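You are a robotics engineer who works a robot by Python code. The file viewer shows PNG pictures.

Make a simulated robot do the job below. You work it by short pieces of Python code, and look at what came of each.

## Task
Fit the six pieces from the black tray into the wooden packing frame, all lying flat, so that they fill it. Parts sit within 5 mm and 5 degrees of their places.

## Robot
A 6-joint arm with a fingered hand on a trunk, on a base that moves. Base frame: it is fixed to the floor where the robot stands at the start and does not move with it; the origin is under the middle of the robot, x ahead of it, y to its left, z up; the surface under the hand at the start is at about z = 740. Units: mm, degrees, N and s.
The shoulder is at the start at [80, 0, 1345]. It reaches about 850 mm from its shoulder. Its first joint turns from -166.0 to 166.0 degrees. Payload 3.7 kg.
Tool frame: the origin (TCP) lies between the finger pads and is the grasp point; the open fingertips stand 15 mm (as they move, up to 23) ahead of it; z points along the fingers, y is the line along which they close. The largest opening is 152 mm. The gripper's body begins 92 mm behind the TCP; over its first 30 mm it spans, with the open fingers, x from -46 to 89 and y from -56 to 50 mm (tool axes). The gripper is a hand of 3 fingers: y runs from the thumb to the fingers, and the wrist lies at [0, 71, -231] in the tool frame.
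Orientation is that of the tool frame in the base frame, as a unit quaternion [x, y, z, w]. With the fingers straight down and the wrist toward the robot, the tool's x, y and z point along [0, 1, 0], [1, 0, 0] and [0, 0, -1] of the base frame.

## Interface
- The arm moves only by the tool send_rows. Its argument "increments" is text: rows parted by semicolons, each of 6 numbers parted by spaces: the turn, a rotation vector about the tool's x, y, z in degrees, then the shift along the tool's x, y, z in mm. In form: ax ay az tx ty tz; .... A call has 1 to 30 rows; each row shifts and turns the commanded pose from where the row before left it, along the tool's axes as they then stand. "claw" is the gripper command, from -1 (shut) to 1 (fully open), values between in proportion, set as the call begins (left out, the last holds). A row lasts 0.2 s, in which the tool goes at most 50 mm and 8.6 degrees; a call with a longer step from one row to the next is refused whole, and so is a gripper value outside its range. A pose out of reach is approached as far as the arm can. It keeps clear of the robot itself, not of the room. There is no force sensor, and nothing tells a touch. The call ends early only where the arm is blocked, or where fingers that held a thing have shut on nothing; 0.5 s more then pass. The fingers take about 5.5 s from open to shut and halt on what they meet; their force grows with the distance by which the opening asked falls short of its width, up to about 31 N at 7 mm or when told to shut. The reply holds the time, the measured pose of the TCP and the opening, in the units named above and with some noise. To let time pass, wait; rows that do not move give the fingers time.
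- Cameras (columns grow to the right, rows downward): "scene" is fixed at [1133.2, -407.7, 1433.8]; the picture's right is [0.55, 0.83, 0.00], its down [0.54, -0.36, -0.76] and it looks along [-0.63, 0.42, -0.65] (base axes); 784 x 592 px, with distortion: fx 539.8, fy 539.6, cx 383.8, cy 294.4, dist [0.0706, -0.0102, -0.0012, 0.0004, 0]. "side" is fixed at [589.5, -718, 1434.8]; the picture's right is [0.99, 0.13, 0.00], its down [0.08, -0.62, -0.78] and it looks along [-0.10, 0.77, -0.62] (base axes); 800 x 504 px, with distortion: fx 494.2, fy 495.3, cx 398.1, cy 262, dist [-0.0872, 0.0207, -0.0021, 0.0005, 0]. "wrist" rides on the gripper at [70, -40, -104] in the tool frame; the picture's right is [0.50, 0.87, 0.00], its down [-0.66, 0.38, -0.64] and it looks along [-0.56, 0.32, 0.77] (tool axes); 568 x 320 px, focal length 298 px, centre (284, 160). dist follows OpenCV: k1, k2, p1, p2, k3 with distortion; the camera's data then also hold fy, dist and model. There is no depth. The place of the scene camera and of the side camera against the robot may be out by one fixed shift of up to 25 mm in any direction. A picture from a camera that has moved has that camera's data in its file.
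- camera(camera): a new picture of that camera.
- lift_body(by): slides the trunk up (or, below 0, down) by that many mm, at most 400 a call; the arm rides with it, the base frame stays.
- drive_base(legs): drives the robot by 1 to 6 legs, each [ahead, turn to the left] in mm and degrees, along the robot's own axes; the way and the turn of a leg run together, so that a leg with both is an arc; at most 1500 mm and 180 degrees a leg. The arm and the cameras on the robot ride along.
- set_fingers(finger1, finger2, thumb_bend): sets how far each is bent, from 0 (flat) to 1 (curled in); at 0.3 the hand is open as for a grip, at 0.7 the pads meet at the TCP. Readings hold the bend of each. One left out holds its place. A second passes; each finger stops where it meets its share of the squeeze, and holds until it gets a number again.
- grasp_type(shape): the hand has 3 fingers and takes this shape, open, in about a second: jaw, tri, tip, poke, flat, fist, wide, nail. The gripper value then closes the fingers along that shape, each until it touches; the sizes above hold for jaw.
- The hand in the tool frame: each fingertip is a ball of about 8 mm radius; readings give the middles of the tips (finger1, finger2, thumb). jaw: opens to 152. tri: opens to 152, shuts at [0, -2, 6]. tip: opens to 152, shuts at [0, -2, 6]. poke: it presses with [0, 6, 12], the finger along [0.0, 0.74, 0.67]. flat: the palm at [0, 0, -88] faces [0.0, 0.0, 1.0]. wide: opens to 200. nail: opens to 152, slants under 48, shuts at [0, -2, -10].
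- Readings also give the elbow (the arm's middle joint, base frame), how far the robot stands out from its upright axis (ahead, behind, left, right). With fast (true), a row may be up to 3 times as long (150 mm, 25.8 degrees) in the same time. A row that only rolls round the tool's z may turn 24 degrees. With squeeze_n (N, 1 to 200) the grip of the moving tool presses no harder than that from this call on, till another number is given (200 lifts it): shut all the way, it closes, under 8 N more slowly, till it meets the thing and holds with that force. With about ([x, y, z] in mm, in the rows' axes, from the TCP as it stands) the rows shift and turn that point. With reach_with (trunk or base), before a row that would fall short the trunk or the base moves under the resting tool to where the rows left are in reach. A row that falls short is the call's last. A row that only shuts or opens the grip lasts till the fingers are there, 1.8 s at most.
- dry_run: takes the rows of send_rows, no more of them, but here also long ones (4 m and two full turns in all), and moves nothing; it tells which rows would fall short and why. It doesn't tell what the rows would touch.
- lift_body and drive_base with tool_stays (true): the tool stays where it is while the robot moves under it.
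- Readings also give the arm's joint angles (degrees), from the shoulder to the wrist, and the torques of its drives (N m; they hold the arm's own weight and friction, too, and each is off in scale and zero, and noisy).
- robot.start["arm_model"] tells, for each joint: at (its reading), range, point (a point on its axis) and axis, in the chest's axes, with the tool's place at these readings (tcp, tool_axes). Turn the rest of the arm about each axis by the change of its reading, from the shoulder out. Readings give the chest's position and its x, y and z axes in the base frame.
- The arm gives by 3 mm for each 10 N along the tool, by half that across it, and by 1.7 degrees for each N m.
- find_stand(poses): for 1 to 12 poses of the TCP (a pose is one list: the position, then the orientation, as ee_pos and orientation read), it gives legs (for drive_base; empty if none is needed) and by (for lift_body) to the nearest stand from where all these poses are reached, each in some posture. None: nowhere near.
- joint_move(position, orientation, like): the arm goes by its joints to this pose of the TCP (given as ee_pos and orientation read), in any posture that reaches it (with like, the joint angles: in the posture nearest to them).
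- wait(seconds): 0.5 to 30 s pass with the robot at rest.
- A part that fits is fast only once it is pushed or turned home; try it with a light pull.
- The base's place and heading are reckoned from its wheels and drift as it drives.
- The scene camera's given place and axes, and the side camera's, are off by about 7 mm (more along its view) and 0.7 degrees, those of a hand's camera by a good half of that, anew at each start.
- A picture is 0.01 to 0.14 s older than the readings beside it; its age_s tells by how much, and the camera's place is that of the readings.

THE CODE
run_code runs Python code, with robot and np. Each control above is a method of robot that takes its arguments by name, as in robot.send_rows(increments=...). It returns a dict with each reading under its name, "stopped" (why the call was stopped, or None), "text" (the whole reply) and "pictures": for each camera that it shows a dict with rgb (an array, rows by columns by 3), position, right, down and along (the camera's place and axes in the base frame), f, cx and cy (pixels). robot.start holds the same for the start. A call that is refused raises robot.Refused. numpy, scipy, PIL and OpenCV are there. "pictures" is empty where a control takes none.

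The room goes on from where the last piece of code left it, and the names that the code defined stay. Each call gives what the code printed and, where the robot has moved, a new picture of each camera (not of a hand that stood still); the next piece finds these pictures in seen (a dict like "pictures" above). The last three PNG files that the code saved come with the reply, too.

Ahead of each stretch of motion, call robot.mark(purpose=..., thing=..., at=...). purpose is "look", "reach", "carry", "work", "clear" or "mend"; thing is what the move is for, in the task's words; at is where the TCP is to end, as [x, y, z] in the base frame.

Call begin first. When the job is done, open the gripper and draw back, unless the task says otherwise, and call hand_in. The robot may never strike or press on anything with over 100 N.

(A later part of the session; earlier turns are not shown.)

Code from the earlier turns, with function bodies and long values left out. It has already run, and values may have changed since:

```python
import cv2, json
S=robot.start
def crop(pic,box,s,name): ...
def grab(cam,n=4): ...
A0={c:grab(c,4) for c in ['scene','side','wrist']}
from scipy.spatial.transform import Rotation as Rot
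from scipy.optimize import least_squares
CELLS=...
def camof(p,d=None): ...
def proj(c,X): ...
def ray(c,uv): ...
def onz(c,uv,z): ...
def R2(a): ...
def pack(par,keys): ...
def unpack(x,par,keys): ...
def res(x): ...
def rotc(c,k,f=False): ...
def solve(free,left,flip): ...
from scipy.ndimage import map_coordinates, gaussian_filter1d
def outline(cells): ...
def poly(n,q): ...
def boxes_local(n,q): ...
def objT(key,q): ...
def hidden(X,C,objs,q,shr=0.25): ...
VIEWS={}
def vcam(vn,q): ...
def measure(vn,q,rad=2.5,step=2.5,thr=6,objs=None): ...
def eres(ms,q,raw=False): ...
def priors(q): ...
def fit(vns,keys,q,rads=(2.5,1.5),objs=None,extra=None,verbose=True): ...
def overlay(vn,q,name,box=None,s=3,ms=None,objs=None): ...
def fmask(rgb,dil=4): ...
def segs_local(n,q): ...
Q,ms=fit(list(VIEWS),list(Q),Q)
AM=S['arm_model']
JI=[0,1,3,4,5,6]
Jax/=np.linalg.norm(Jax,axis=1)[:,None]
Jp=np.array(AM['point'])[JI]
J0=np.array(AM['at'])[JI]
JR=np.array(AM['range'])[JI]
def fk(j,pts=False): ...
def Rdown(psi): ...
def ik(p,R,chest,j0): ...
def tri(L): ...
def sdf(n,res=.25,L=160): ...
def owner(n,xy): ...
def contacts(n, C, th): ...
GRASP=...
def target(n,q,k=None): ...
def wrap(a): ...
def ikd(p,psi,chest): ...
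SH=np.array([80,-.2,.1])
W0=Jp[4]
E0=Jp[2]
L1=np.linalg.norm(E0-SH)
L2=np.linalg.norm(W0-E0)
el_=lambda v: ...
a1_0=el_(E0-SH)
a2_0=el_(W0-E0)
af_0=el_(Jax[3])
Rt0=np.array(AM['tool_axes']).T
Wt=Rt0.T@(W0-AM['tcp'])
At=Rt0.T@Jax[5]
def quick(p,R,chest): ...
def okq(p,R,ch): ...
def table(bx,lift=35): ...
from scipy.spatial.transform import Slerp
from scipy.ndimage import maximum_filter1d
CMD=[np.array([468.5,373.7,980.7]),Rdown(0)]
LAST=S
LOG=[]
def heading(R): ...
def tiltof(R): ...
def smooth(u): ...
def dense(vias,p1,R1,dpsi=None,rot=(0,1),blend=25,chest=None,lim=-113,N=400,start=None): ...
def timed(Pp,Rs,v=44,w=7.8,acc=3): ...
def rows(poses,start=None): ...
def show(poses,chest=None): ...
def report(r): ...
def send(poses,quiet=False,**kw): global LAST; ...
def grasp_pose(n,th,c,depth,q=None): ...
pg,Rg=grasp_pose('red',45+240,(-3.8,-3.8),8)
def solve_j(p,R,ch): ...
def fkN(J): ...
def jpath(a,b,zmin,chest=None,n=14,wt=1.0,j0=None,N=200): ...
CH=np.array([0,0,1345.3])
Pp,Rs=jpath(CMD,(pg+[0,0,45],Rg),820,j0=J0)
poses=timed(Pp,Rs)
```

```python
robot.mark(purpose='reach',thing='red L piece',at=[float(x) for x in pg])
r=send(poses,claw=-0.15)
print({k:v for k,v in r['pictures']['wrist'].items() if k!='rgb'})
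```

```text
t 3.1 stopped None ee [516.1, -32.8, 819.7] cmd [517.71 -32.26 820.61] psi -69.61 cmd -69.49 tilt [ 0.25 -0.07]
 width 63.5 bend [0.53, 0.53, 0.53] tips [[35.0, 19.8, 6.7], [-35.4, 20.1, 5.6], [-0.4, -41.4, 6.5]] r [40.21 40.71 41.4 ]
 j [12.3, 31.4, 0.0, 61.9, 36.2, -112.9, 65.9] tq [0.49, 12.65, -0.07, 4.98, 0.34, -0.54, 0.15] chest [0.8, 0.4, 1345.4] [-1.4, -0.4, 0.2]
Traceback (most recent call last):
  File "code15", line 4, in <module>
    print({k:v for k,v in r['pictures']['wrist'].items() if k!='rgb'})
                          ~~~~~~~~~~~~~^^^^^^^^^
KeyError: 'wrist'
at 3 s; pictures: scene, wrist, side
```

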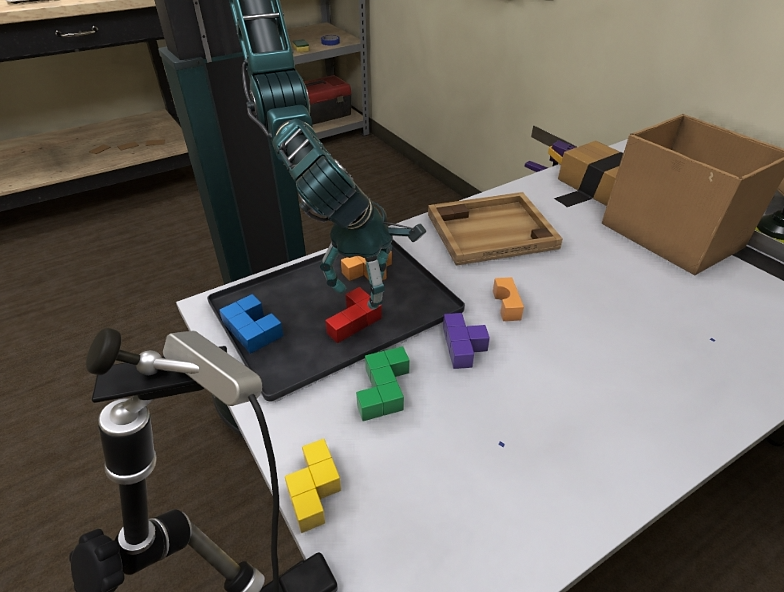

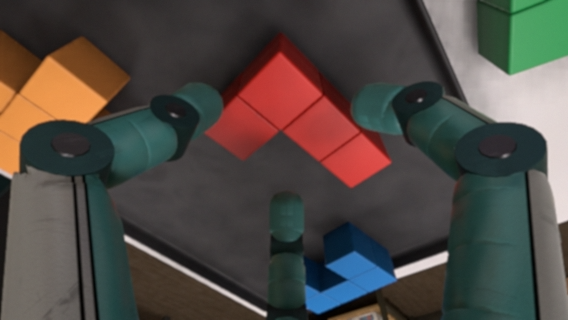

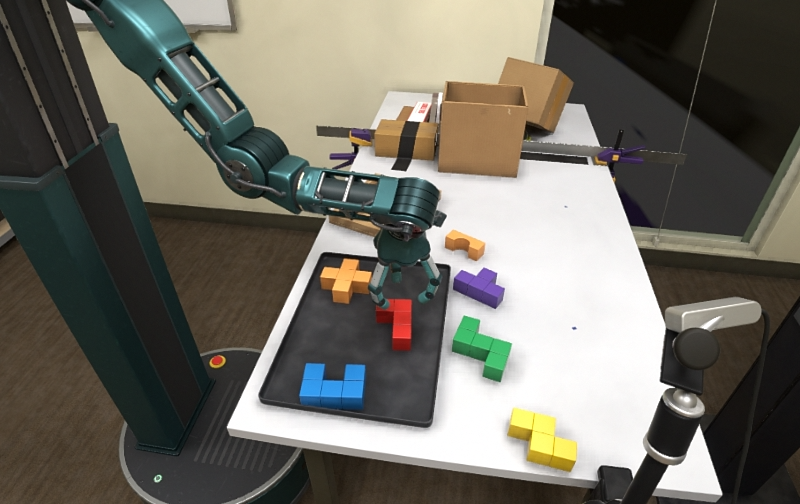

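```python
w0=camof(A0['wrist']); 
CAMt=np.array([69.9,-40.35,-104.3])
cz=np.array([-np.cos(np.radians(30))*np.sin(np.radians(40.1)),.5*np.sin(np.radians(40.1)),np.cos(np.radians(40.1))]); cx_=np.array([.5,np.sqrt(3)/2,0]); CAMR=np.array([cx_,np.cross(cz,cx_),cz]).T
def tcp_of(pic):
    c=camof(pic); R=c['R']@CAMR.T; return c['C']-R@CAMt,R
def fmask2(pic,tips,dil=4):
    rgb=pic['rgb']; h=cv2.cvtColor(cv2.GaussianBlur(rgb,(0,0),1),cv2.COLOR_RGB2HSV)
    m=((h[...,0]>=75)&(h[...,0]<=98)&(h[...,1]>40)).astype(np.uint8)
    m=cv2.morphologyEx(m,cv2.MORPH_OPEN,np.ones((5,5),np.uint8))
    m=cv2.morphologyEx(m,cv2.MORPH_CLOSE,cv2.getStructuringElement(cv2.MORPH_ELLIPSE,(31,31)))
    m[170:,:95]=1; m[170:,-90:]=1
    return cv2.dilate(m,cv2.getStructuringElement(cv2.MORPH_ELLIPSE,(2*dil+1,2*dil+1)))>0
def addw(vn,objs,n=2):
    p=grab('wrist',n); del p['all']; VIEWS[vn]=dict(cam='wrist',pic=p,objs=list(objs),mask=fmask2(p,LAST['fingertips']),cmd=(CMD[0].copy(),CMD[1].copy()),read=LAST)
    Q['d_'+vn]=np.zeros(6); t,R=tcp_of(p); print(vn,'tcp by camera',t,'psi %.2f'%heading(R),'tilt',np.degrees(tiltof(R))[:2],'minus cmd',t-CMD[0],'%.2f'%wrap(heading(R)-heading(CMD[1])))
t,R=tcp_of(A0['wrist']); print(t,heading(R),np.degrees(tiltof(R)))
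addw('w1',['red','orange','blue','green']); Q['d_wrist0']=np.zeros(6)
overlay('w1',Q,'a.png')
Q,ms=fit(list(VIEWS),list(Q),Q,rads=(6,3,1.5,1.5),verbose=2)
overlay('w1',Q,'b.png'); crop(VIEWS['w1']['pic'],(140,20,440,220),5,'c.png')
```

```text
[469.02 373.62 981.31] -0.033822996435670556 [ 0.03 -0.06  0.  ]
w1 tcp by camera [516.05 -34.39 820.91] psi -69.64 tilt [ 0.25 -0.02] minus cmd [-1.66 -2.13  0.29] -0.15
cell [34.16] +- [0.13]
H [31.26] +- [0.55]
zt [742.02] +- [2.38]
ztray [3.99] +- [0.23]
frame [432.12 351.59 -20.39] +- [1.21 1.19 0.19]
fdim [ 85.84 103.13  14.    26.13] +- [0.32 0.38 0.13 0.51]
scene [ 8.76  4.97 -4.7  -0.08 -0.33  0.4 ] +- [3.55 2.49 4.45 0.08 0.15 0.13]
side [ 3.79 -6.47  7.5  -0.15  0.16 -0.33] +- [3.28 2.18 4.03 0.06 0.16 0.13]
wrist [-1.08 -1.3  -0.45  0.59 -0.05  0.04] +- [1.47 1.74 1.92 0.07 0.13 0.15]
orange [391.29  48.25  -1.46] +- [0.97 0.97 0.26]
red [517.94 -26.94   5.4 ] +- [1.38 1.3  0.2 ]
blue [ 427.54 -234.86    6.08] +- [1.56 1.67 0.28]
purple [663.95  62.56 -28.59] +- [1.77 1.58 0.39]
green [670.53 -96.08 -15.9 ] +- [1.92 1.79 0.26]
yellow [ 759.53 -289.28  -10.32] +- [2.46 2.39 0.28]
gap [0.69] +- [0.05]
fblk [10.13 26.42 34.26 34.67 67.65] +- [1.14 0.69 0.3  0.4  2.12]
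gapb [1.76] +- [0.6]
d_w1 [ 0.02 -0.03 -0.01  0.04 -0.03 -0.02] +- [0.4  0.39 0.39 0.07 0.07 0.06]
d_wrist0 [-0.04 -0.    0.    0.    0.03  0.02] +- [0.4  0.38 0.39 0.07 0.07 0.06]
n 2605 median|e| 0.12
at 3 s; pictures: a.png, b.png, c.png
```

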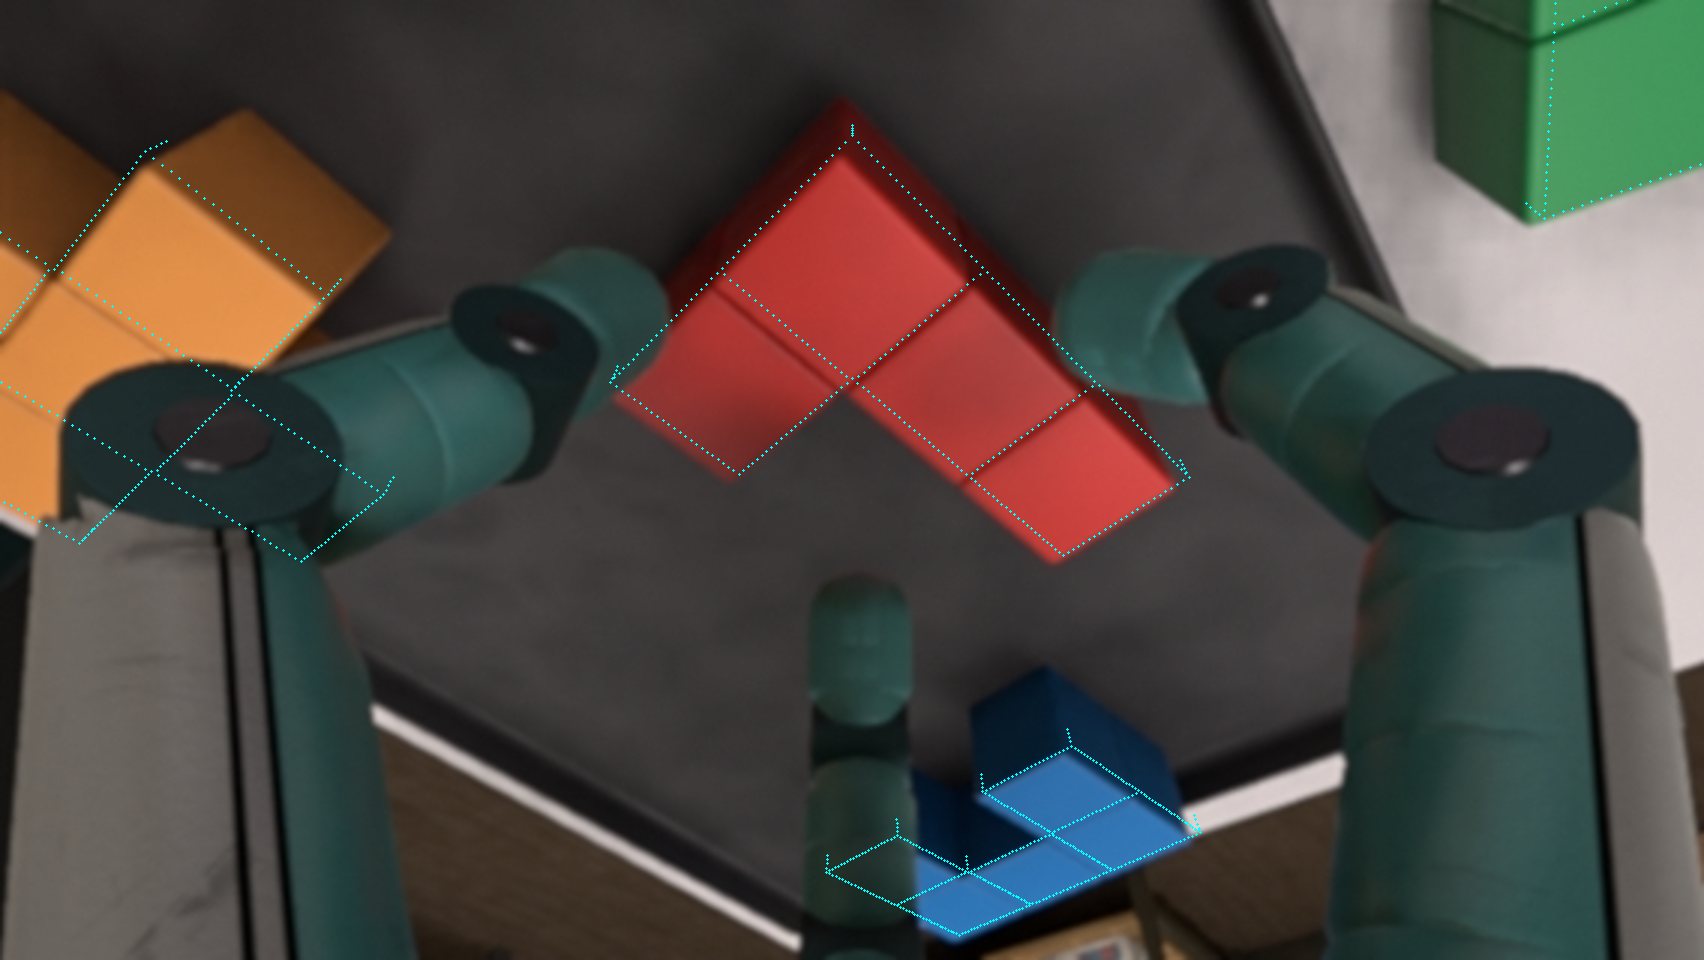

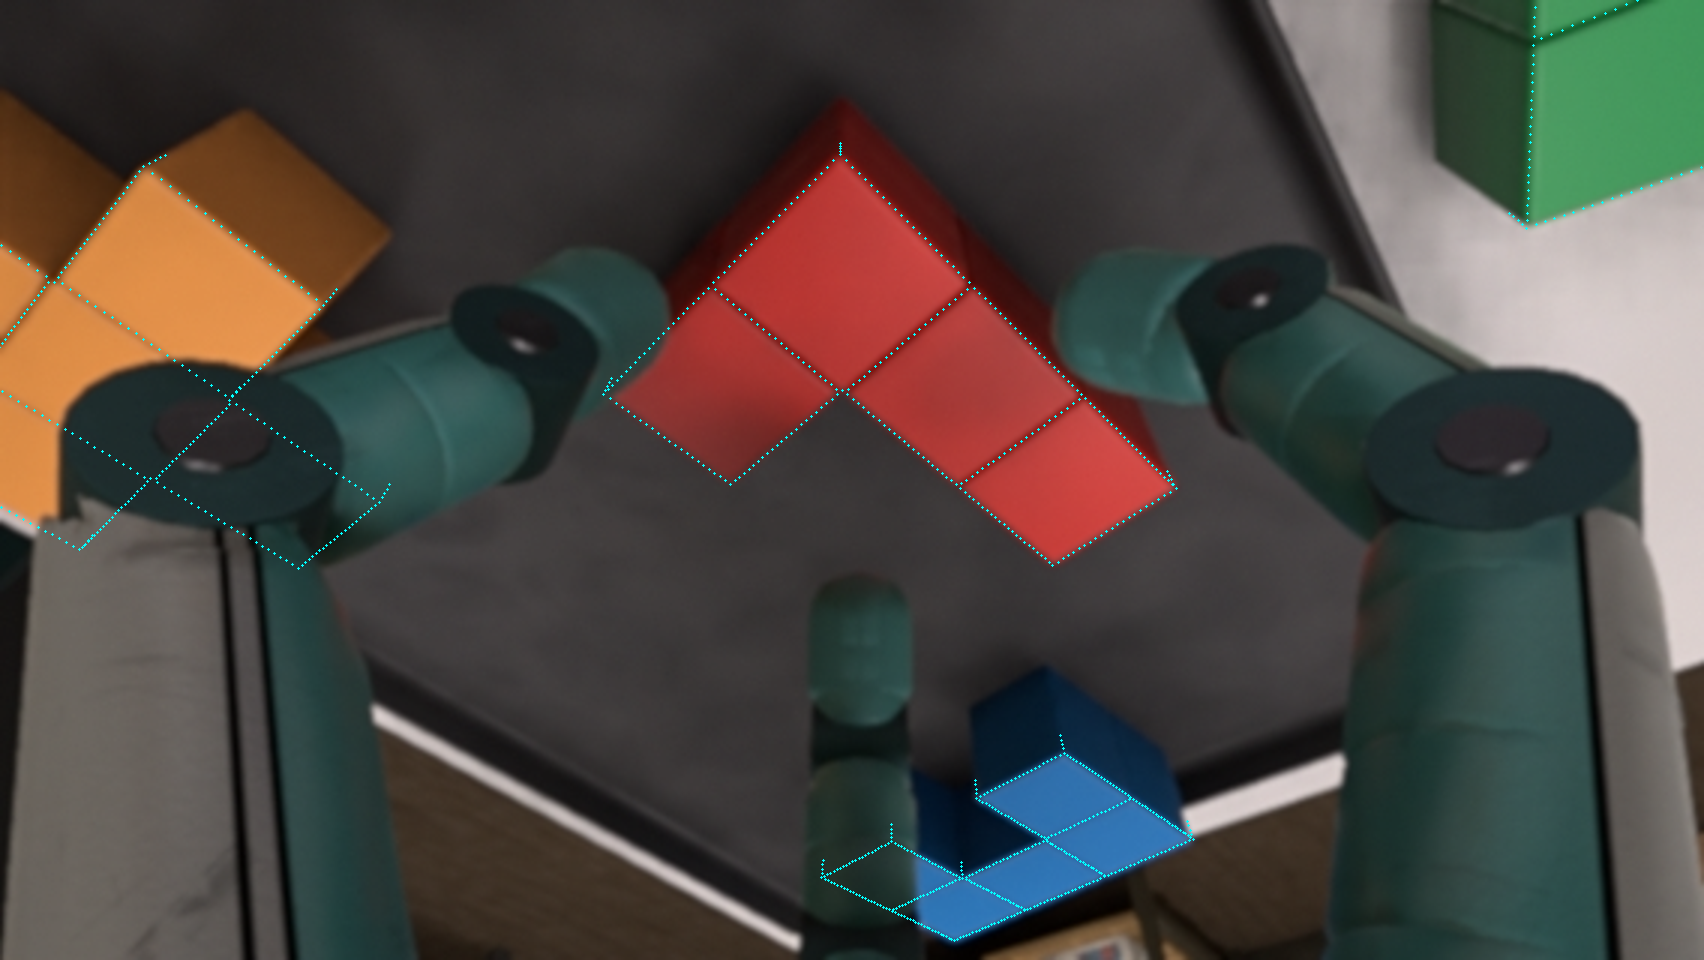

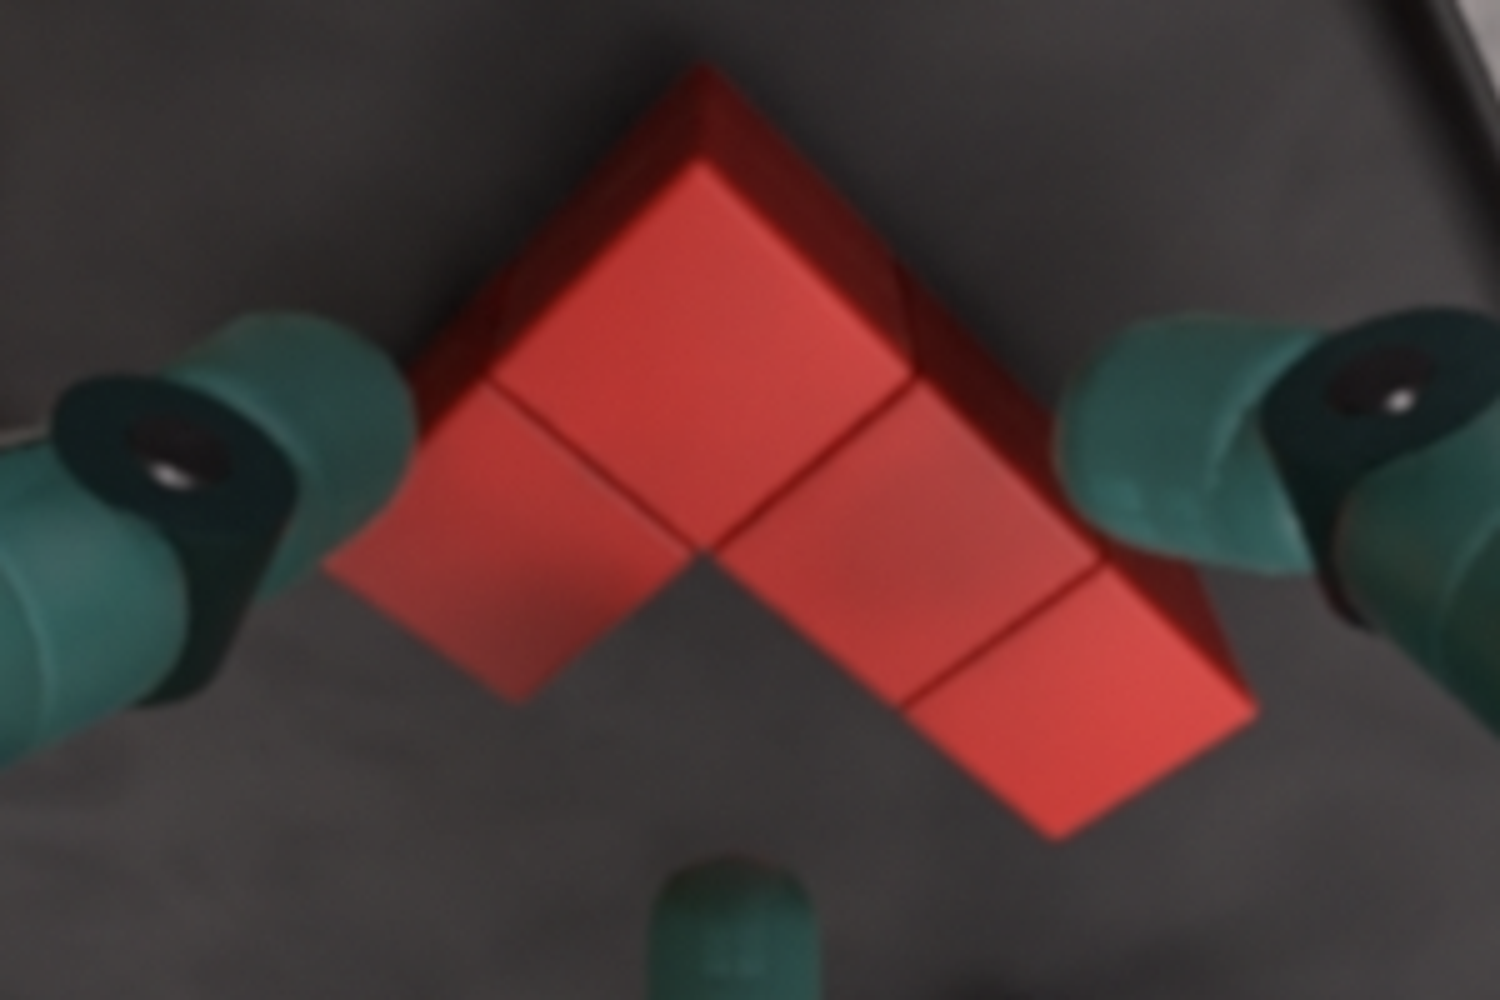

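```python
def hidden(X,C,objs,q,shr=0.25):
    hid=np.zeros(len(X),bool)
    for key in objs:
        R,t=objT(key,q); o=(C-t)@R; Xl=(X-t)@R; d=Xl-o; d=np.where(abs(d)<1e-9,1e-9,d); n=key.split('@')[0]
        sh=np.full((len(X),3),shr)
        if n!='frame': sh[:,:2]+=(np.clip(1-Xl[:,2]/q['H'][0],0,1)*max(0,q['gapb'][0]-q['gap'][0]))[:,None]
        for lo,hi in boxes_local(n,q):
            t1=(np.array(lo)+sh-o)/d; t2=(np.array(hi)-sh-o)/d
            tn=np.minimum(t1,t2).max(1); tf=np.maximum(t1,t2).min(1)
            hid|=(tn<tf)&(tn<1)&(tf>0)
    return hid
Q,ms=fit(list(VIEWS),list(Q),Q,rads=(3,1.5,1.5),verbose=2)
overlay('w1',Q,'b.png')
for m in ms:
    if m['v']=='w1':
        e=eres([m],Q,True)[0]; print(m['key'],[(int(i),str(m['kind'][m['I']==i][0]),int((m['I']==i).sum()),float(np.median(e[m['I']==i]).round(2))) for i in np.unique(m['I'])])
```

```text
cell [34.14] +- [0.13]
H [32.41] +- [0.24]
zt [741.27] +- [2.34]
ztray [3.94] +- [0.22]
frame [432.45 351.58 -20.38] +- [1.2  1.19 0.19]
fdim [ 85.85 103.17  13.99  26.9 ] +- [0.32 0.38 0.13 0.34]
scene [ 9.21  4.04 -5.84 -0.14 -0.36  0.4 ] +- [3.52 2.44 4.37 0.07 0.15 0.13]
side [ 3.67 -7.1   6.68 -0.19  0.18 -0.36] +- [3.25 2.13 3.97 0.05 0.16 0.13]
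wrist [-0.56 -1.32 -0.66  0.55 -0.06  0.03] +- [1.45 1.73 1.91 0.07 0.13 0.15]
orange [391.83  47.98  -1.61] +- [0.95 0.96 0.23]
red [518.43 -27.19   5.33] +- [1.36 1.3  0.2 ]
blue [ 427.91 -235.23    6.06] +- [1.54 1.65 0.26]
purple [664.44  62.35 -28.55] +- [1.74 1.58 0.33]
green [670.93 -96.23 -15.87] +- [1.9  1.78 0.24]
yellow [ 760.04 -289.5   -10.4 ] +- [2.44 2.38 0.25]
gap [0.66] +- [0.05]
fblk [10.82 27.15 34.21 34.6  67.7 ] +- [1.09 0.58 0.31 0.41 2.14]
gapb [0.77] +- [0.09]
d_w1 [ 0.02  0.01 -0.05  0.04 -0.02  0.  ] +- [0.4  0.38 0.39 0.07 0.07 0.06]
d_wrist0 [-0.04 -0.04  0.03 -0.    0.02  0.  ] +- [0.4  0.38 0.39 0.07 0.07 0.06]
n 3502 median|e| 0.149
red [(0, 't', 18, 0.31), (3, 't', 35, 0.12), (6, 't', 18, 0.01), (9, 't', 61, 0.37), (10, 'b', 35, -0.41), (11, 'v', 10, -0.38), (12, 't', 28, 0.03), (13, 'b', 32, -0.61), (14, 'v', 1, 0.09), (15, 't', 18, 0.23), (18, 'l', 19, -0.04), (19, 'l', 19, -0.08), (20, 'l', 18, -0.08)]
orange [(10, 'b', 3, 0.01), (12, 't', 10, -0.45), (13, 'b', 7, -1.1), (14, 'v', 3, 0.96), (15, 't', 29, -0.11), (16, 'b', 24, 0.07), (17, 'v', 12, 0.79), (18, 't', 18, -0.18), (20, 'v', 14, -0.15), (21, 't', 7, -0.34), (22, 'b', 19, -0.08), (36, 'l', 15, 0.38), (37, 'l', 6, -0.1), (38, 'l', 7, 0.09)]
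blue [(0, 't', 33, -0.88), (3, 't', 19, -0.12), (4, 'b', 18, 0.33), (5, 'v', 11, -0.65), (6, 't', 12, -0.32), (7, 'b', 11, -0.16), (8, 'v', 4, -0.33), (9, 't', 9, -0.61), (11, 'v', 9, 0.56), (12, 't', 11, -0.44), (13, 'b', 1, 0.43), (15, 't', 5, -0.43), (16, 'b', 4, 0.07), (21, 't', 4, -0.77), (24, 'l', 7, 0.08), (25, 'l', 6, -0.33), (26, 'l', 3, 0.34), (27, 'l', 10, -0.24)]
green [(0, 't', 22, 0.05), (2, 'v', 13, 0.37), (21, 't', 32, 0.01), (22, 'b', 22, -0.63), (26, 'l', 9, -0.99)]
at 3 s; pictures: b.png
```

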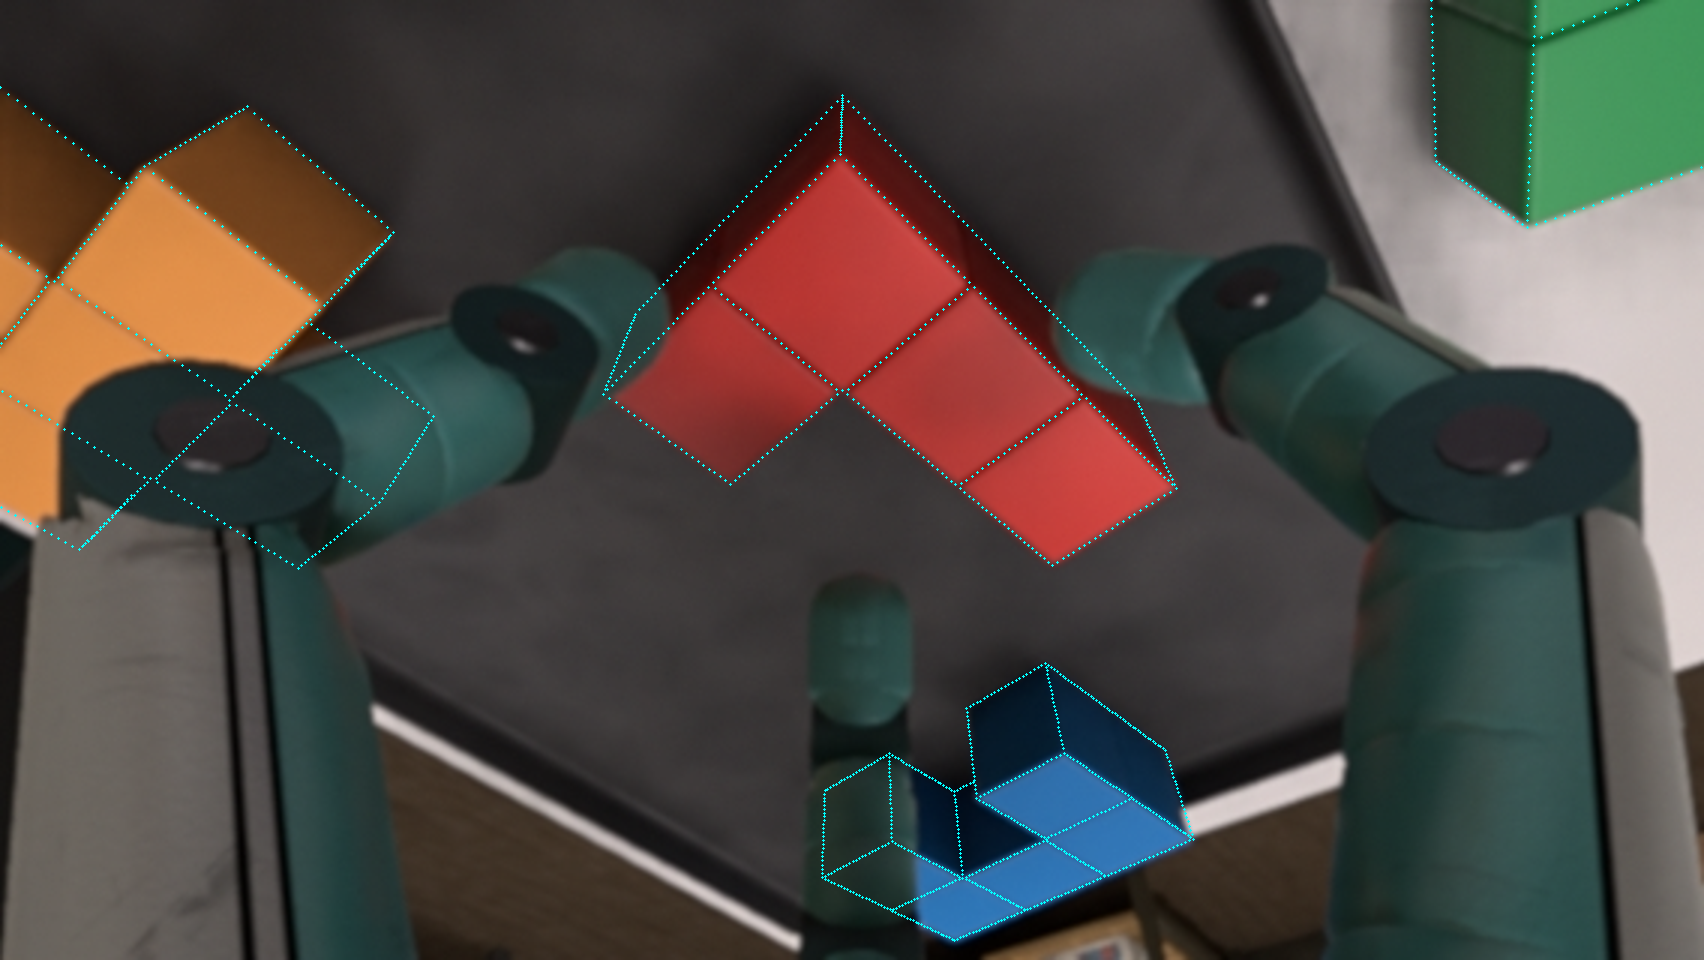

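```python
GAM={'wrist':2.2,'scene':2.2,'side':2.2}
def measure(vn,q,rad=2.5,step=2.5,thr=5,objs=None):
    v=VIEWS[vn]; c=vcam(vn,q); ga=GAM[v['cam']]; im=(v['pic']['rgb']/255.)**ga; Hh,Ww=im.shape[:2]; out=[]
    ts=np.arange(-rad-3,rad+3.01,.25)
    for key in (objs or v['objs']):
        n=key.split('@')[0]; R,t=objT(key,q); sg,kk=segs_local(n,q); sw=sg@R.T+t
        I=[];A=[]
        for i,(s,k) in enumerate(zip(sw,kk)):
            if k in v.get('skip',('ib',)): continue
            if (((s-c['C'])@c['R'])[:,2]<20).any(): continue
            uv=proj(c,s); L=np.linalg.norm(uv[1]-uv[0]); m=int(min((L-5)/step,60))
            if m<1: continue
            a=np.linspace(3/L,1-3/L,m+1); I+=[i]*len(a); A+=list(a)
        if not I: continue
        I=np.array(I);A=np.array(A); X=sw[I,0]+(sw[I,1]-sw[I,0])*A[:,None]
        uv=proj(c,X); tg=proj(c,X+(sw[I,1]-sw[I,0])*1e-3)-uv; tg/=np.linalg.norm(tg,axis=1)[:,None]; nr=np.c_[-tg[:,1],tg[:,0]]
        ok=~hidden(X,c['C'],v['objs'],q)&(uv[:,0]>rad+3)&(uv[:,0]<Ww-rad-3)&(uv[:,1]>rad+3)&(uv[:,1]<Hh-rad-3)
        if v.get('mask') is not None: ok&=~v['mask'][np.clip(uv[:,1].astype(int),0,Hh-1),np.clip(uv[:,0].astype(int),0,Ww-1)]
        I,A,uv,nr,tg=I[ok],A[ok],uv[ok],nr[ok],tg[ok]
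        if not len(I): continue
        pr=0
        for e in(-1,0,1):
            Pp=uv[:,None]+nr[:,None]*ts[None,:,None]+e*tg[:,None]-.5
            pr=pr+np.stack([map_coordinates(im[...,ch],[Pp[...,1],Pp[...,0]],order=1,mode='nearest') for ch in range(3)],-1)/3
        pg_=255*pr**(1/ga)
        g=np.linalg.norm(gaussian_filter1d(pg_,2.2,axis=1,order=1),axis=-1)*4
        gl=gaussian_filter1d(pr,2.4,axis=1,order=1)
        g2=gaussian_filter1d(pg_.sum(-1),3.2,axis=1,order=2,truncate=6)*16*1.5
        isl=np.array([kk[i]=='l' for i in I]); g[isl]=g2[isl]
        keep=[];off=[];st=[]
        for j in range(len(I)):
            gj=g[j]; pk=np.where((gj[1:-1]>gj[:-2])&(gj[1:-1]>=gj[2:])&(abs(ts[1:-1])<=rad)&(gj[1:-1]>thr))[0]+1
            if not len(pk): continue
            b=pk[np.argmax(gj[pk]*np.exp(-.5*(ts[pk]/rad)**2))]; s_=gj[b]
            if not isl[j]:
                gj=np.linalg.norm(gl[j]*(pr[j,b-6:b+7].mean(0)+.01)**(1/ga-1),axis=-1); b2=b-4+np.argmax(gj[b-4:b+5])
                if abs(b2-b)==4: continue
                b=b2
            keep.append(j); off.append(ts[b]+.25*.5*(gj[b-1]-gj[b+1])/(gj[b-1]-2*gj[b]+gj[b+1])); st.append(s_)
        if keep:
            kd=np.array([kk[i] for i in I[keep]])
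            w=np.clip(np.array(st)/20,.3,1)*np.where(np.isin(kd,['b','ob','kb','ib']),.5,1)
            out.append(dict(v=vn,key=key,I=I[keep],A=A[keep],uv=uv[keep]+nr[keep]*np.array(off)[:,None],nr=nr[keep],w=w,kind=kd))
    return out
for ga in (1,1.6,2.2):
    GAM={k:ga for k in GAM}; q,ms=fit(list(VIEWS),list(Q),Q,rads=(1.5,1.5),verbose=False)
    print(ga,{vn:float(np.median(abs(np.concatenate(eres([m for m in ms if m['v']==vn],q,True)))).round(3)) for vn in VIEWS},{k:q[k] for k in('cell','H','gap','gapb','fdim','fblk','zt','ztray','wrist','red')})
```

```text
1 {'scene0': 0.121, 'side0': 0.111, 'wrist0': 0.229, 'w1': 0.228} {'cell': array([34.14]), 'H': array([32.43]), 'gap': array([0.66]), 'gapb': array([0.78]), 'fdim': array([ 85.84, 103.16,  13.99,  26.92]), 'fblk': array([10.84, 27.17, 34.21, 34.6 , 67.72]), 'zt': array([741.26]), 'ztray': array([3.92]), 'wrist': array([-0.59, -1.31, -0.65,  0.55, -0.06,  0.03]), 'red': array([518.4 , -27.19,   5.33])}
1.6 {'scene0': 0.114, 'side0': 0.121, 'wrist0': 0.173, 'w1': 0.243} {'cell': array([34.18]), 'H': array([32.54]), 'gap': array([0.78]), 'gapb': array([0.72]), 'fdim': array([ 86.22, 103.47,  13.79,  27.15]), 'fblk': array([10.61, 27.48, 34.45, 34.86, 67.91]), 'zt': array([740.95]), 'ztray': array([3.74]), 'wrist': array([-0.33, -1.26, -0.72,  0.6 , -0.05,  0.04]), 'red': array([518.7 , -27.42,   5.41])}
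2.2 {'scene0': 0.118, 'side0': 0.128, 'wrist0': 0.118, 'w1': 0.226} {'cell': array([34.23]), 'H': array([32.44]), 'gap': array([0.93]), 'gapb': array([0.62]), 'fdim': array([ 86.5 , 103.74,  13.66,  27.11]), 'fblk': array([10.12, 27.55, 34.6 , 35.12, 68.08]), 'zt': array([740.92]), 'ztray': array([3.68]), 'wrist': array([ 0.14, -1.33, -0.78,  0.6 , -0.06,  0.02]), 'red': array([519.03, -27.73,   5.48])}
at 3 s; pictures: none, as the robot has not moved
```

```python
GAM={'wrist':2.2,'scene':1.6,'side':1.4}
Q,ms=fit(list(VIEWS),list(Q),Q,rads=(1.5,1.5),verbose=False)
def corr(vn,p,R):
    t,Rm=tcp_of(VIEWS[vn]['pic']); pc,Rc=VIEWS[vn]['cmd']; return p-(t-pc),(Rc@Rm.T)@R
def line(p,R,v=20,w=5,acc=2,start=None,vias=(),blend=20):
    Pp,Rs,_=dense(list(vias),p,R,lim=-180,N=100,start=start,blend=blend); return timed(Pp,Rs,v,w,acc)
pg,Rg=grasp_pose('red',45+240,(-3.8,-3.8),8.5); print(pg,heading(Rg))
r=send(line(*corr('w1',pg,Rg),v=16))
addw('w2',['red','orange','blue','green']); print(tcp_of(VIEWS['w2']['pic'])[0]-pg)
overlay('w2',Q,'a.png')
```

```text
[515.75 -31.96 774.55] -69.5465890586114
t 4.3 stopped None ee [516.1, -27.3, 773.9] cmd [517.41 -29.83 774.26] psi -69.49 cmd -69.40 tilt [-0.36  0.05]
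 width 63.5 bend [0.53, 0.53, 0.53] tips [[35.0, 19.8, 6.7], [-35.4, 20.1, 5.6], [-0.4, -41.4, 6.5]] r [40.21 40.71 41.4 ]
 j [11.3, 33.5, 0.0, 47.7, 33.5, -102.4, 59.4] tq [0.2, 12.95, -1.06, 5.15, 0.4, -0.39, 0.17] chest [0.8, 0.6, 1345.4] [-1.4, -0.4, 0.2]
w2 tcp by camera [517.3  -26.86 773.51] psi -69.47 tilt [-0.47 -0.  ] minus cmd [-0.11  2.97 -0.75] -0.07
[ 1.55  5.1  -1.04]
at 4 s; pictures: scene, wrist, side, a.png
```

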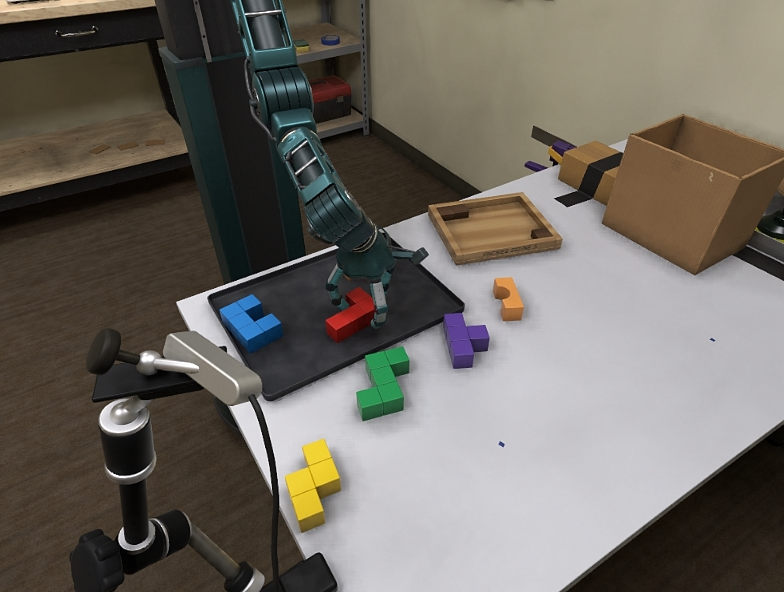

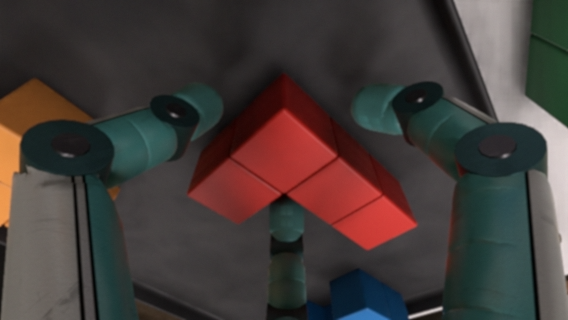

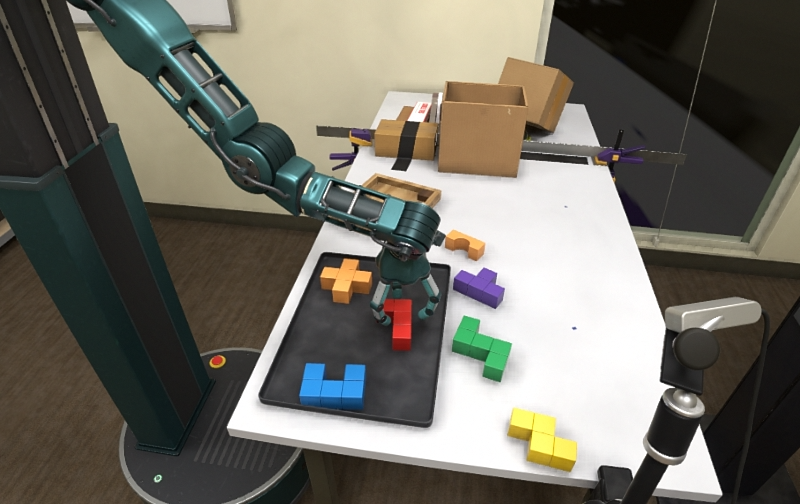

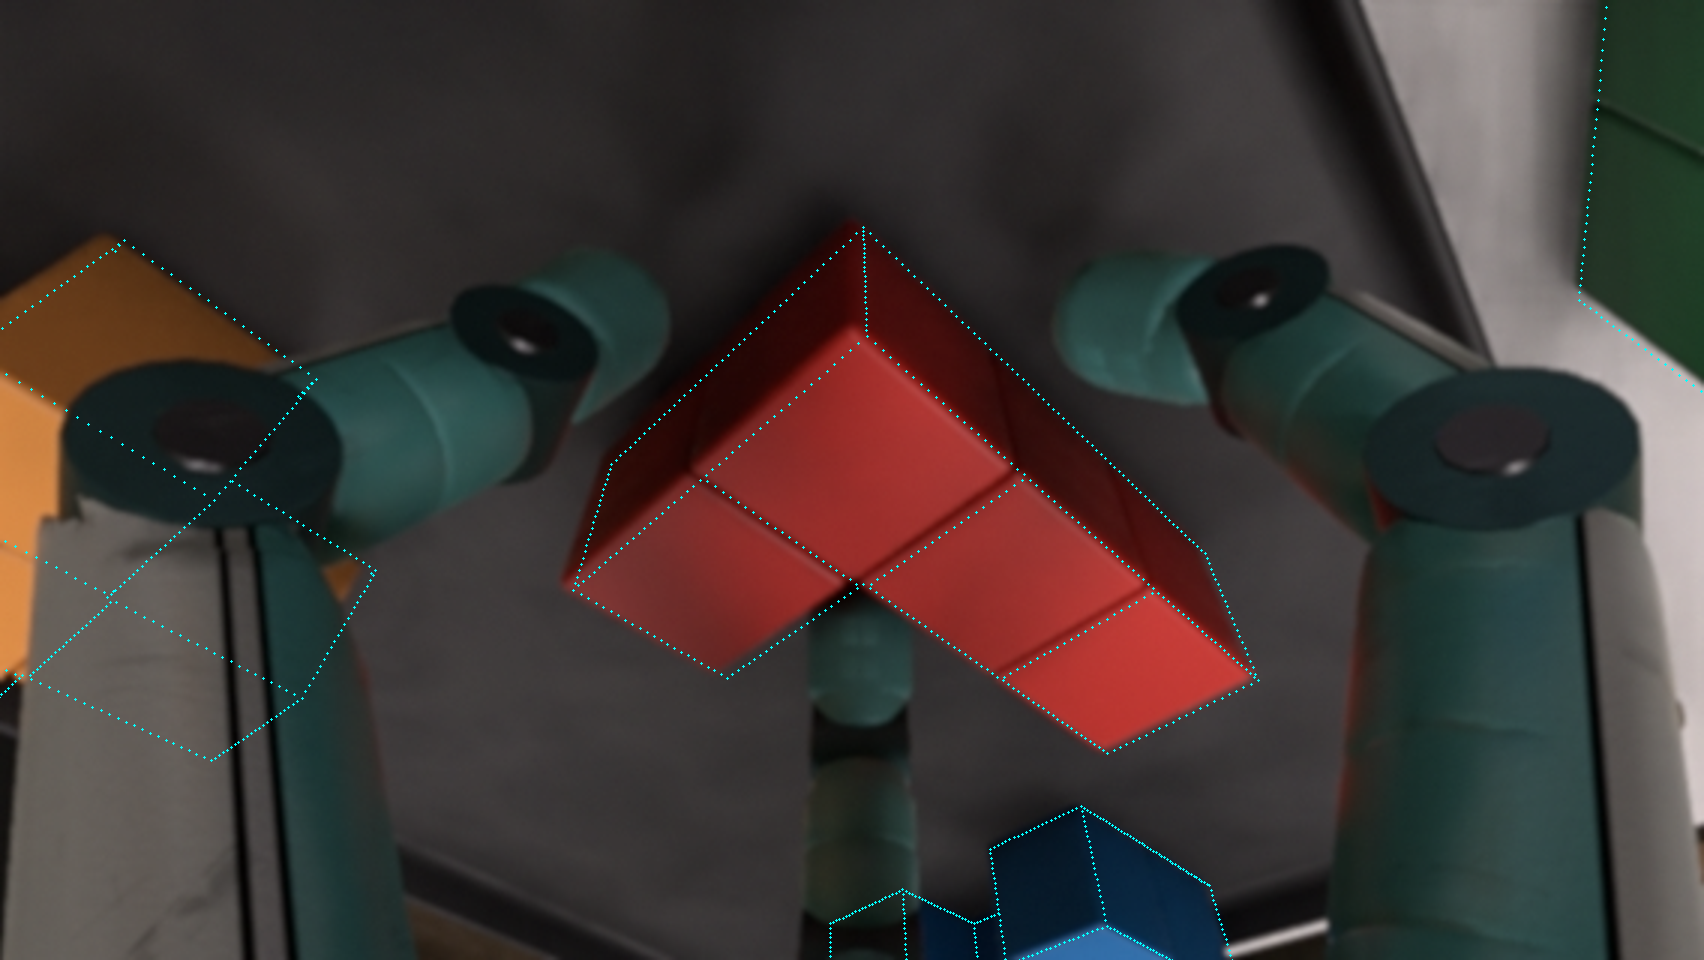

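```python
def priors(q):
    d1=camof(A0['scene'],np.array(q['scene']))['C']-A0['scene']['position']; d2=camof(A0['side'],np.array(q['side']))['C']-A0['side']['position']
    r=[(d1-d2)/7,(d1+d2)/28,q['scene'][3:]/.45,q['side'][3:]/.45,q['wrist'][:3]/2.5,q['wrist'][3:]/.3,[(q['zt'][0]-740)/5]]
    for k in q:
        if k.startswith('d_'): r+=[q[k][:3]/.9,q[k][3:]/.25]
    return np.concatenate(r)
def tcp_fit(vn,q):
    c=camof(VIEWS[vn]['pic'],q['d_'+vn]); R=c['R']@CAMR.T; return c['C']-R@CAMt,R
def vrep(vn,q):
    t,R=tcp_fit(vn,q); v=VIEWS[vn]; print(vn,'fit tcp',t,'psi %.2f'%heading(R),'tilt',np.degrees(tiltof(R))[:2],'| fit-cmd',t-v['cmd'][0],'%.2f'%wrap(heading(R)-heading(v['cmd'][1])),np.degrees(tiltof(R)-tiltof(v['cmd'][1]))[:2],'| ee-cmd',v['read']['ee_pos']-v['cmd'][0])
VIEWS['wrist0']['cmd']=(np.array([468.5,373.7,980.7]),Rdown(0)); VIEWS['wrist0']['read']=S
Q,ms=fit(['w2'],['d_w2'],Q,rads=(6,3))
Q,ms=fit(list(VIEWS),list(Q),Q,rads=(2,1.5),verbose=2)
for vn in('wrist0','w1','w2'): vrep(vn,Q)
for r_ in [S]+[l[2] for l in LOG]: print(fk(np.array(r_['joint angles'])[JI])[1]+CH)
overlay('w2',Q,'a.png')
pg,Rg=grasp_pose('red',45+240,(-3.8,-3.8),8.5); print(pg,heading(Rg))
```

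```text
n 566 median|e| 0.363
cell [34.19] +- [0.15]
H [32.63] +- [0.21]
zt [741.3] +- [2.37]
ztray [3.58] +- [0.22]
frame [433.1  352.21 -20.35] +- [1.43 1.49 0.2 ]
fdim [ 86.27 103.47  13.63  27.06] +- [0.38 0.45 0.13 0.33]
scene [ 9.66  5.68 -5.31 -0.06 -0.33  0.38] +- [3.64 2.52 4.94 0.07 0.15 0.13]
side [ 6.31 -7.48  6.96 -0.19  0.09 -0.32] +- [3.42 2.22 4.51 0.05 0.16 0.13]
wrist [ 0.6  -1.62 -0.81  0.47 -0.07  0.04] +- [1.63 1.81 1.97 0.13 0.17 0.18]
orange [392.34  48.87  -1.48] +- [1.19 1.24 0.23]
red [519.42 -26.54   5.46] +- [1.59 1.52 0.2 ]
blue [ 428.89 -234.53    5.97] +- [1.74 1.96 0.25]
purple [665.37  62.82 -28.51] +- [2.   1.73 0.33]
green [671.99 -95.78 -15.81] +- [2.15 1.97 0.24]
yellow [ 761.05 -288.91  -10.42] +- [2.71 2.63 0.27]
gap [1.01] +- [0.04]
fblk [10.36 27.42 34.51 34.99 67.96] +- [1.09 0.58 0.33 0.45 2.04]
gapb [0.68] +- [0.07]
d_w1 [-0.64 -0.19 -0.95  0.24 -0.06 -0.05] +- [0.64 0.6  0.59 0.14 0.14 0.14]
d_wrist0 [-0.15 -0.49  0.28  0.02  0.02 -0.02] +- [0.87 0.78 0.84 0.14 0.15 0.14]
d_w2 [ 0.87  0.48  0.57  0.07 -0.01  0.1 ] +- [0.64 0.62 0.63 0.14 0.14 0.14]
n 4049 median|e| 0.158
wrist0 fit tcp [468.81 373.77 980.76] psi -0.00 tilt [ 0.04 -0.05] | fit-cmd [0.31 0.07 0.06] -0.00 [ 0.04 -0.05] | ee-cmd [-1.   1.1 -1. ]
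w1 fit tcp [516.22 -32.97 821.17] psi -69.64 tilt [ 0.49 -0.12] | fit-cmd [-1.49 -0.71  0.56] -0.15 [ 0.49 -0.12] | ee-cmd [-1.61 -0.54 -0.91]
w2 fit tcp [517.57 -27.87 773.3 ] psi -69.55 tilt [-0.46 -0.09] | fit-cmd [ 0.16  1.95 -0.96] -0.15 [-0.2  -0.11] | ee-cmd [-1.31  2.53 -0.36]
[468.21 373.84 980.61]
[516.02 -33.39 821.95]
[516.97 -28.4  774.17]
[516.   -30.68 775.01] -69.53648986660482
at 4 s; pictures: a.png
```

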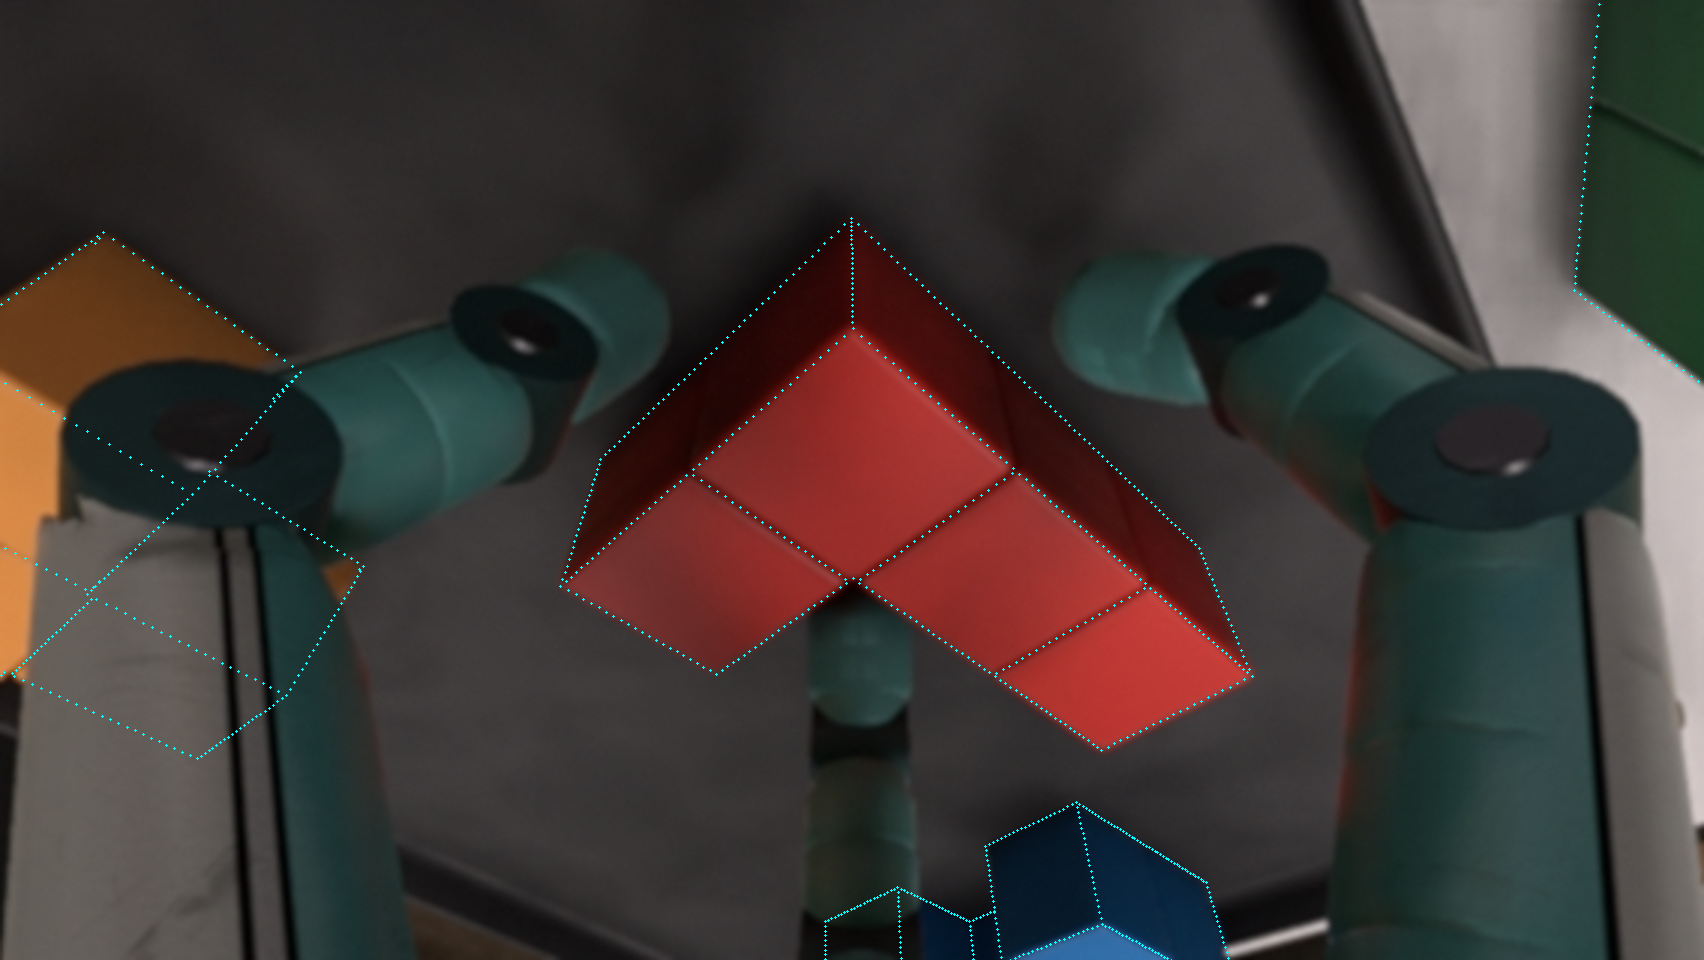

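```python
jp=J0
for (pc,Rc,r_),vn in zip(LOG,('w1','w2')):
    jc,_=solve_j(pc,Rc,CH); jm=np.array(r_['joint angles'])[JI]; jf,_=solve_j(*tcp_fit(vn,Q),CH)
    je,_=solve_j(np.array(r_['ee_pos']),Rot.from_quat(r_['orientation']).as_matrix(),CH)
    print('cmd',jc,'move',jc-jp); print('  read-cmd',jm-jc,' fit-cmd',jf-jc,' ee-cmd',je-jc); jp=jc
print(LAST['text'])
print(robot.dry_run(increments='0 0 0 0 0 0'))
```

```text
cmd [  12.     31.85   60.85   35.88 -112.41   65.66] move [ 51.15 -39.67  47.68   9.24   2.76  21.66]
  read-cmd [ 0.3  -0.45  1.05  0.32 -0.49  0.24]  fit-cmd [ 0.38 -0.34  0.62  0.51 -0.34 -0.01]  ee-cmd [ 0.24 -0.35  0.38  0.23 -0.07 -0.09]
cmd [  11.59   33.88   46.94   33.6  -102.41   58.84] move [ -0.41   2.03 -13.91  -2.28   9.99  -6.82]
  read-cmd [-0.29 -0.38  0.76 -0.1   0.01  0.56]  fit-cmd [-0.31 -0.23  0.27 -0.03  0.36  0.35]  ee-cmd [-0.32 -0.51  0.89  0.08 -0.09  0.58]
t: 4.3
ee_pos: [516.1, -27.3, 773.9]
orientation: [0.984, 0.178, -0.001, 0.003]
gripper_width: 63.5
shape: jaw
bend: [0.53, 0.53, 0.53]
fingertips: [[35.0, 19.8, 6.7], [-35.4, 20.1, 5.6], [-0.4, -41.4, 6.5]]
joint angles: [11.3, 33.5, 0.0, 47.7, 33.5, -102.4, 59.4]
joint torques: [0.2, 12.95, -1.06, 5.15, 0.4, -0.39, 0.17]
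elbow: [293.2, -42.6, 1077.0]
joints allow a turn about the tool's z of: [100.0, -40.0]
trunk travel left (down, up): [-706.0, 134.0]
robot x, y, heading: [-1.4, -0.4, 0.2]
stands out: [594.0, 268.0, 304.0, 304.0]
chest position: [0.8, 0.6, 1345.4]
chest axes: [[1.0, 0.0, -0.0001], [0.0, 1.0, 0.0], [0.0001, 0.0, 1.0]]
{'stopped': None, 'text': 'every row is in reach\nfingertips at the last pose, as now bent (base frame): [[557.0, -36.0, 768.0], [492.0, -61.0, 768.0], [503.0, 9.0, 768.0]]', 'every row is in reach': '', 'fingertips at the last pose, as now bent (base frame)': [[557.0, -36.0, 768.0], [492.0, -61.0, 768.0], [503.0, 9.0, 768.0]], 'pictures': {}}
at 4 s; pictures: scene, wrist, side
```

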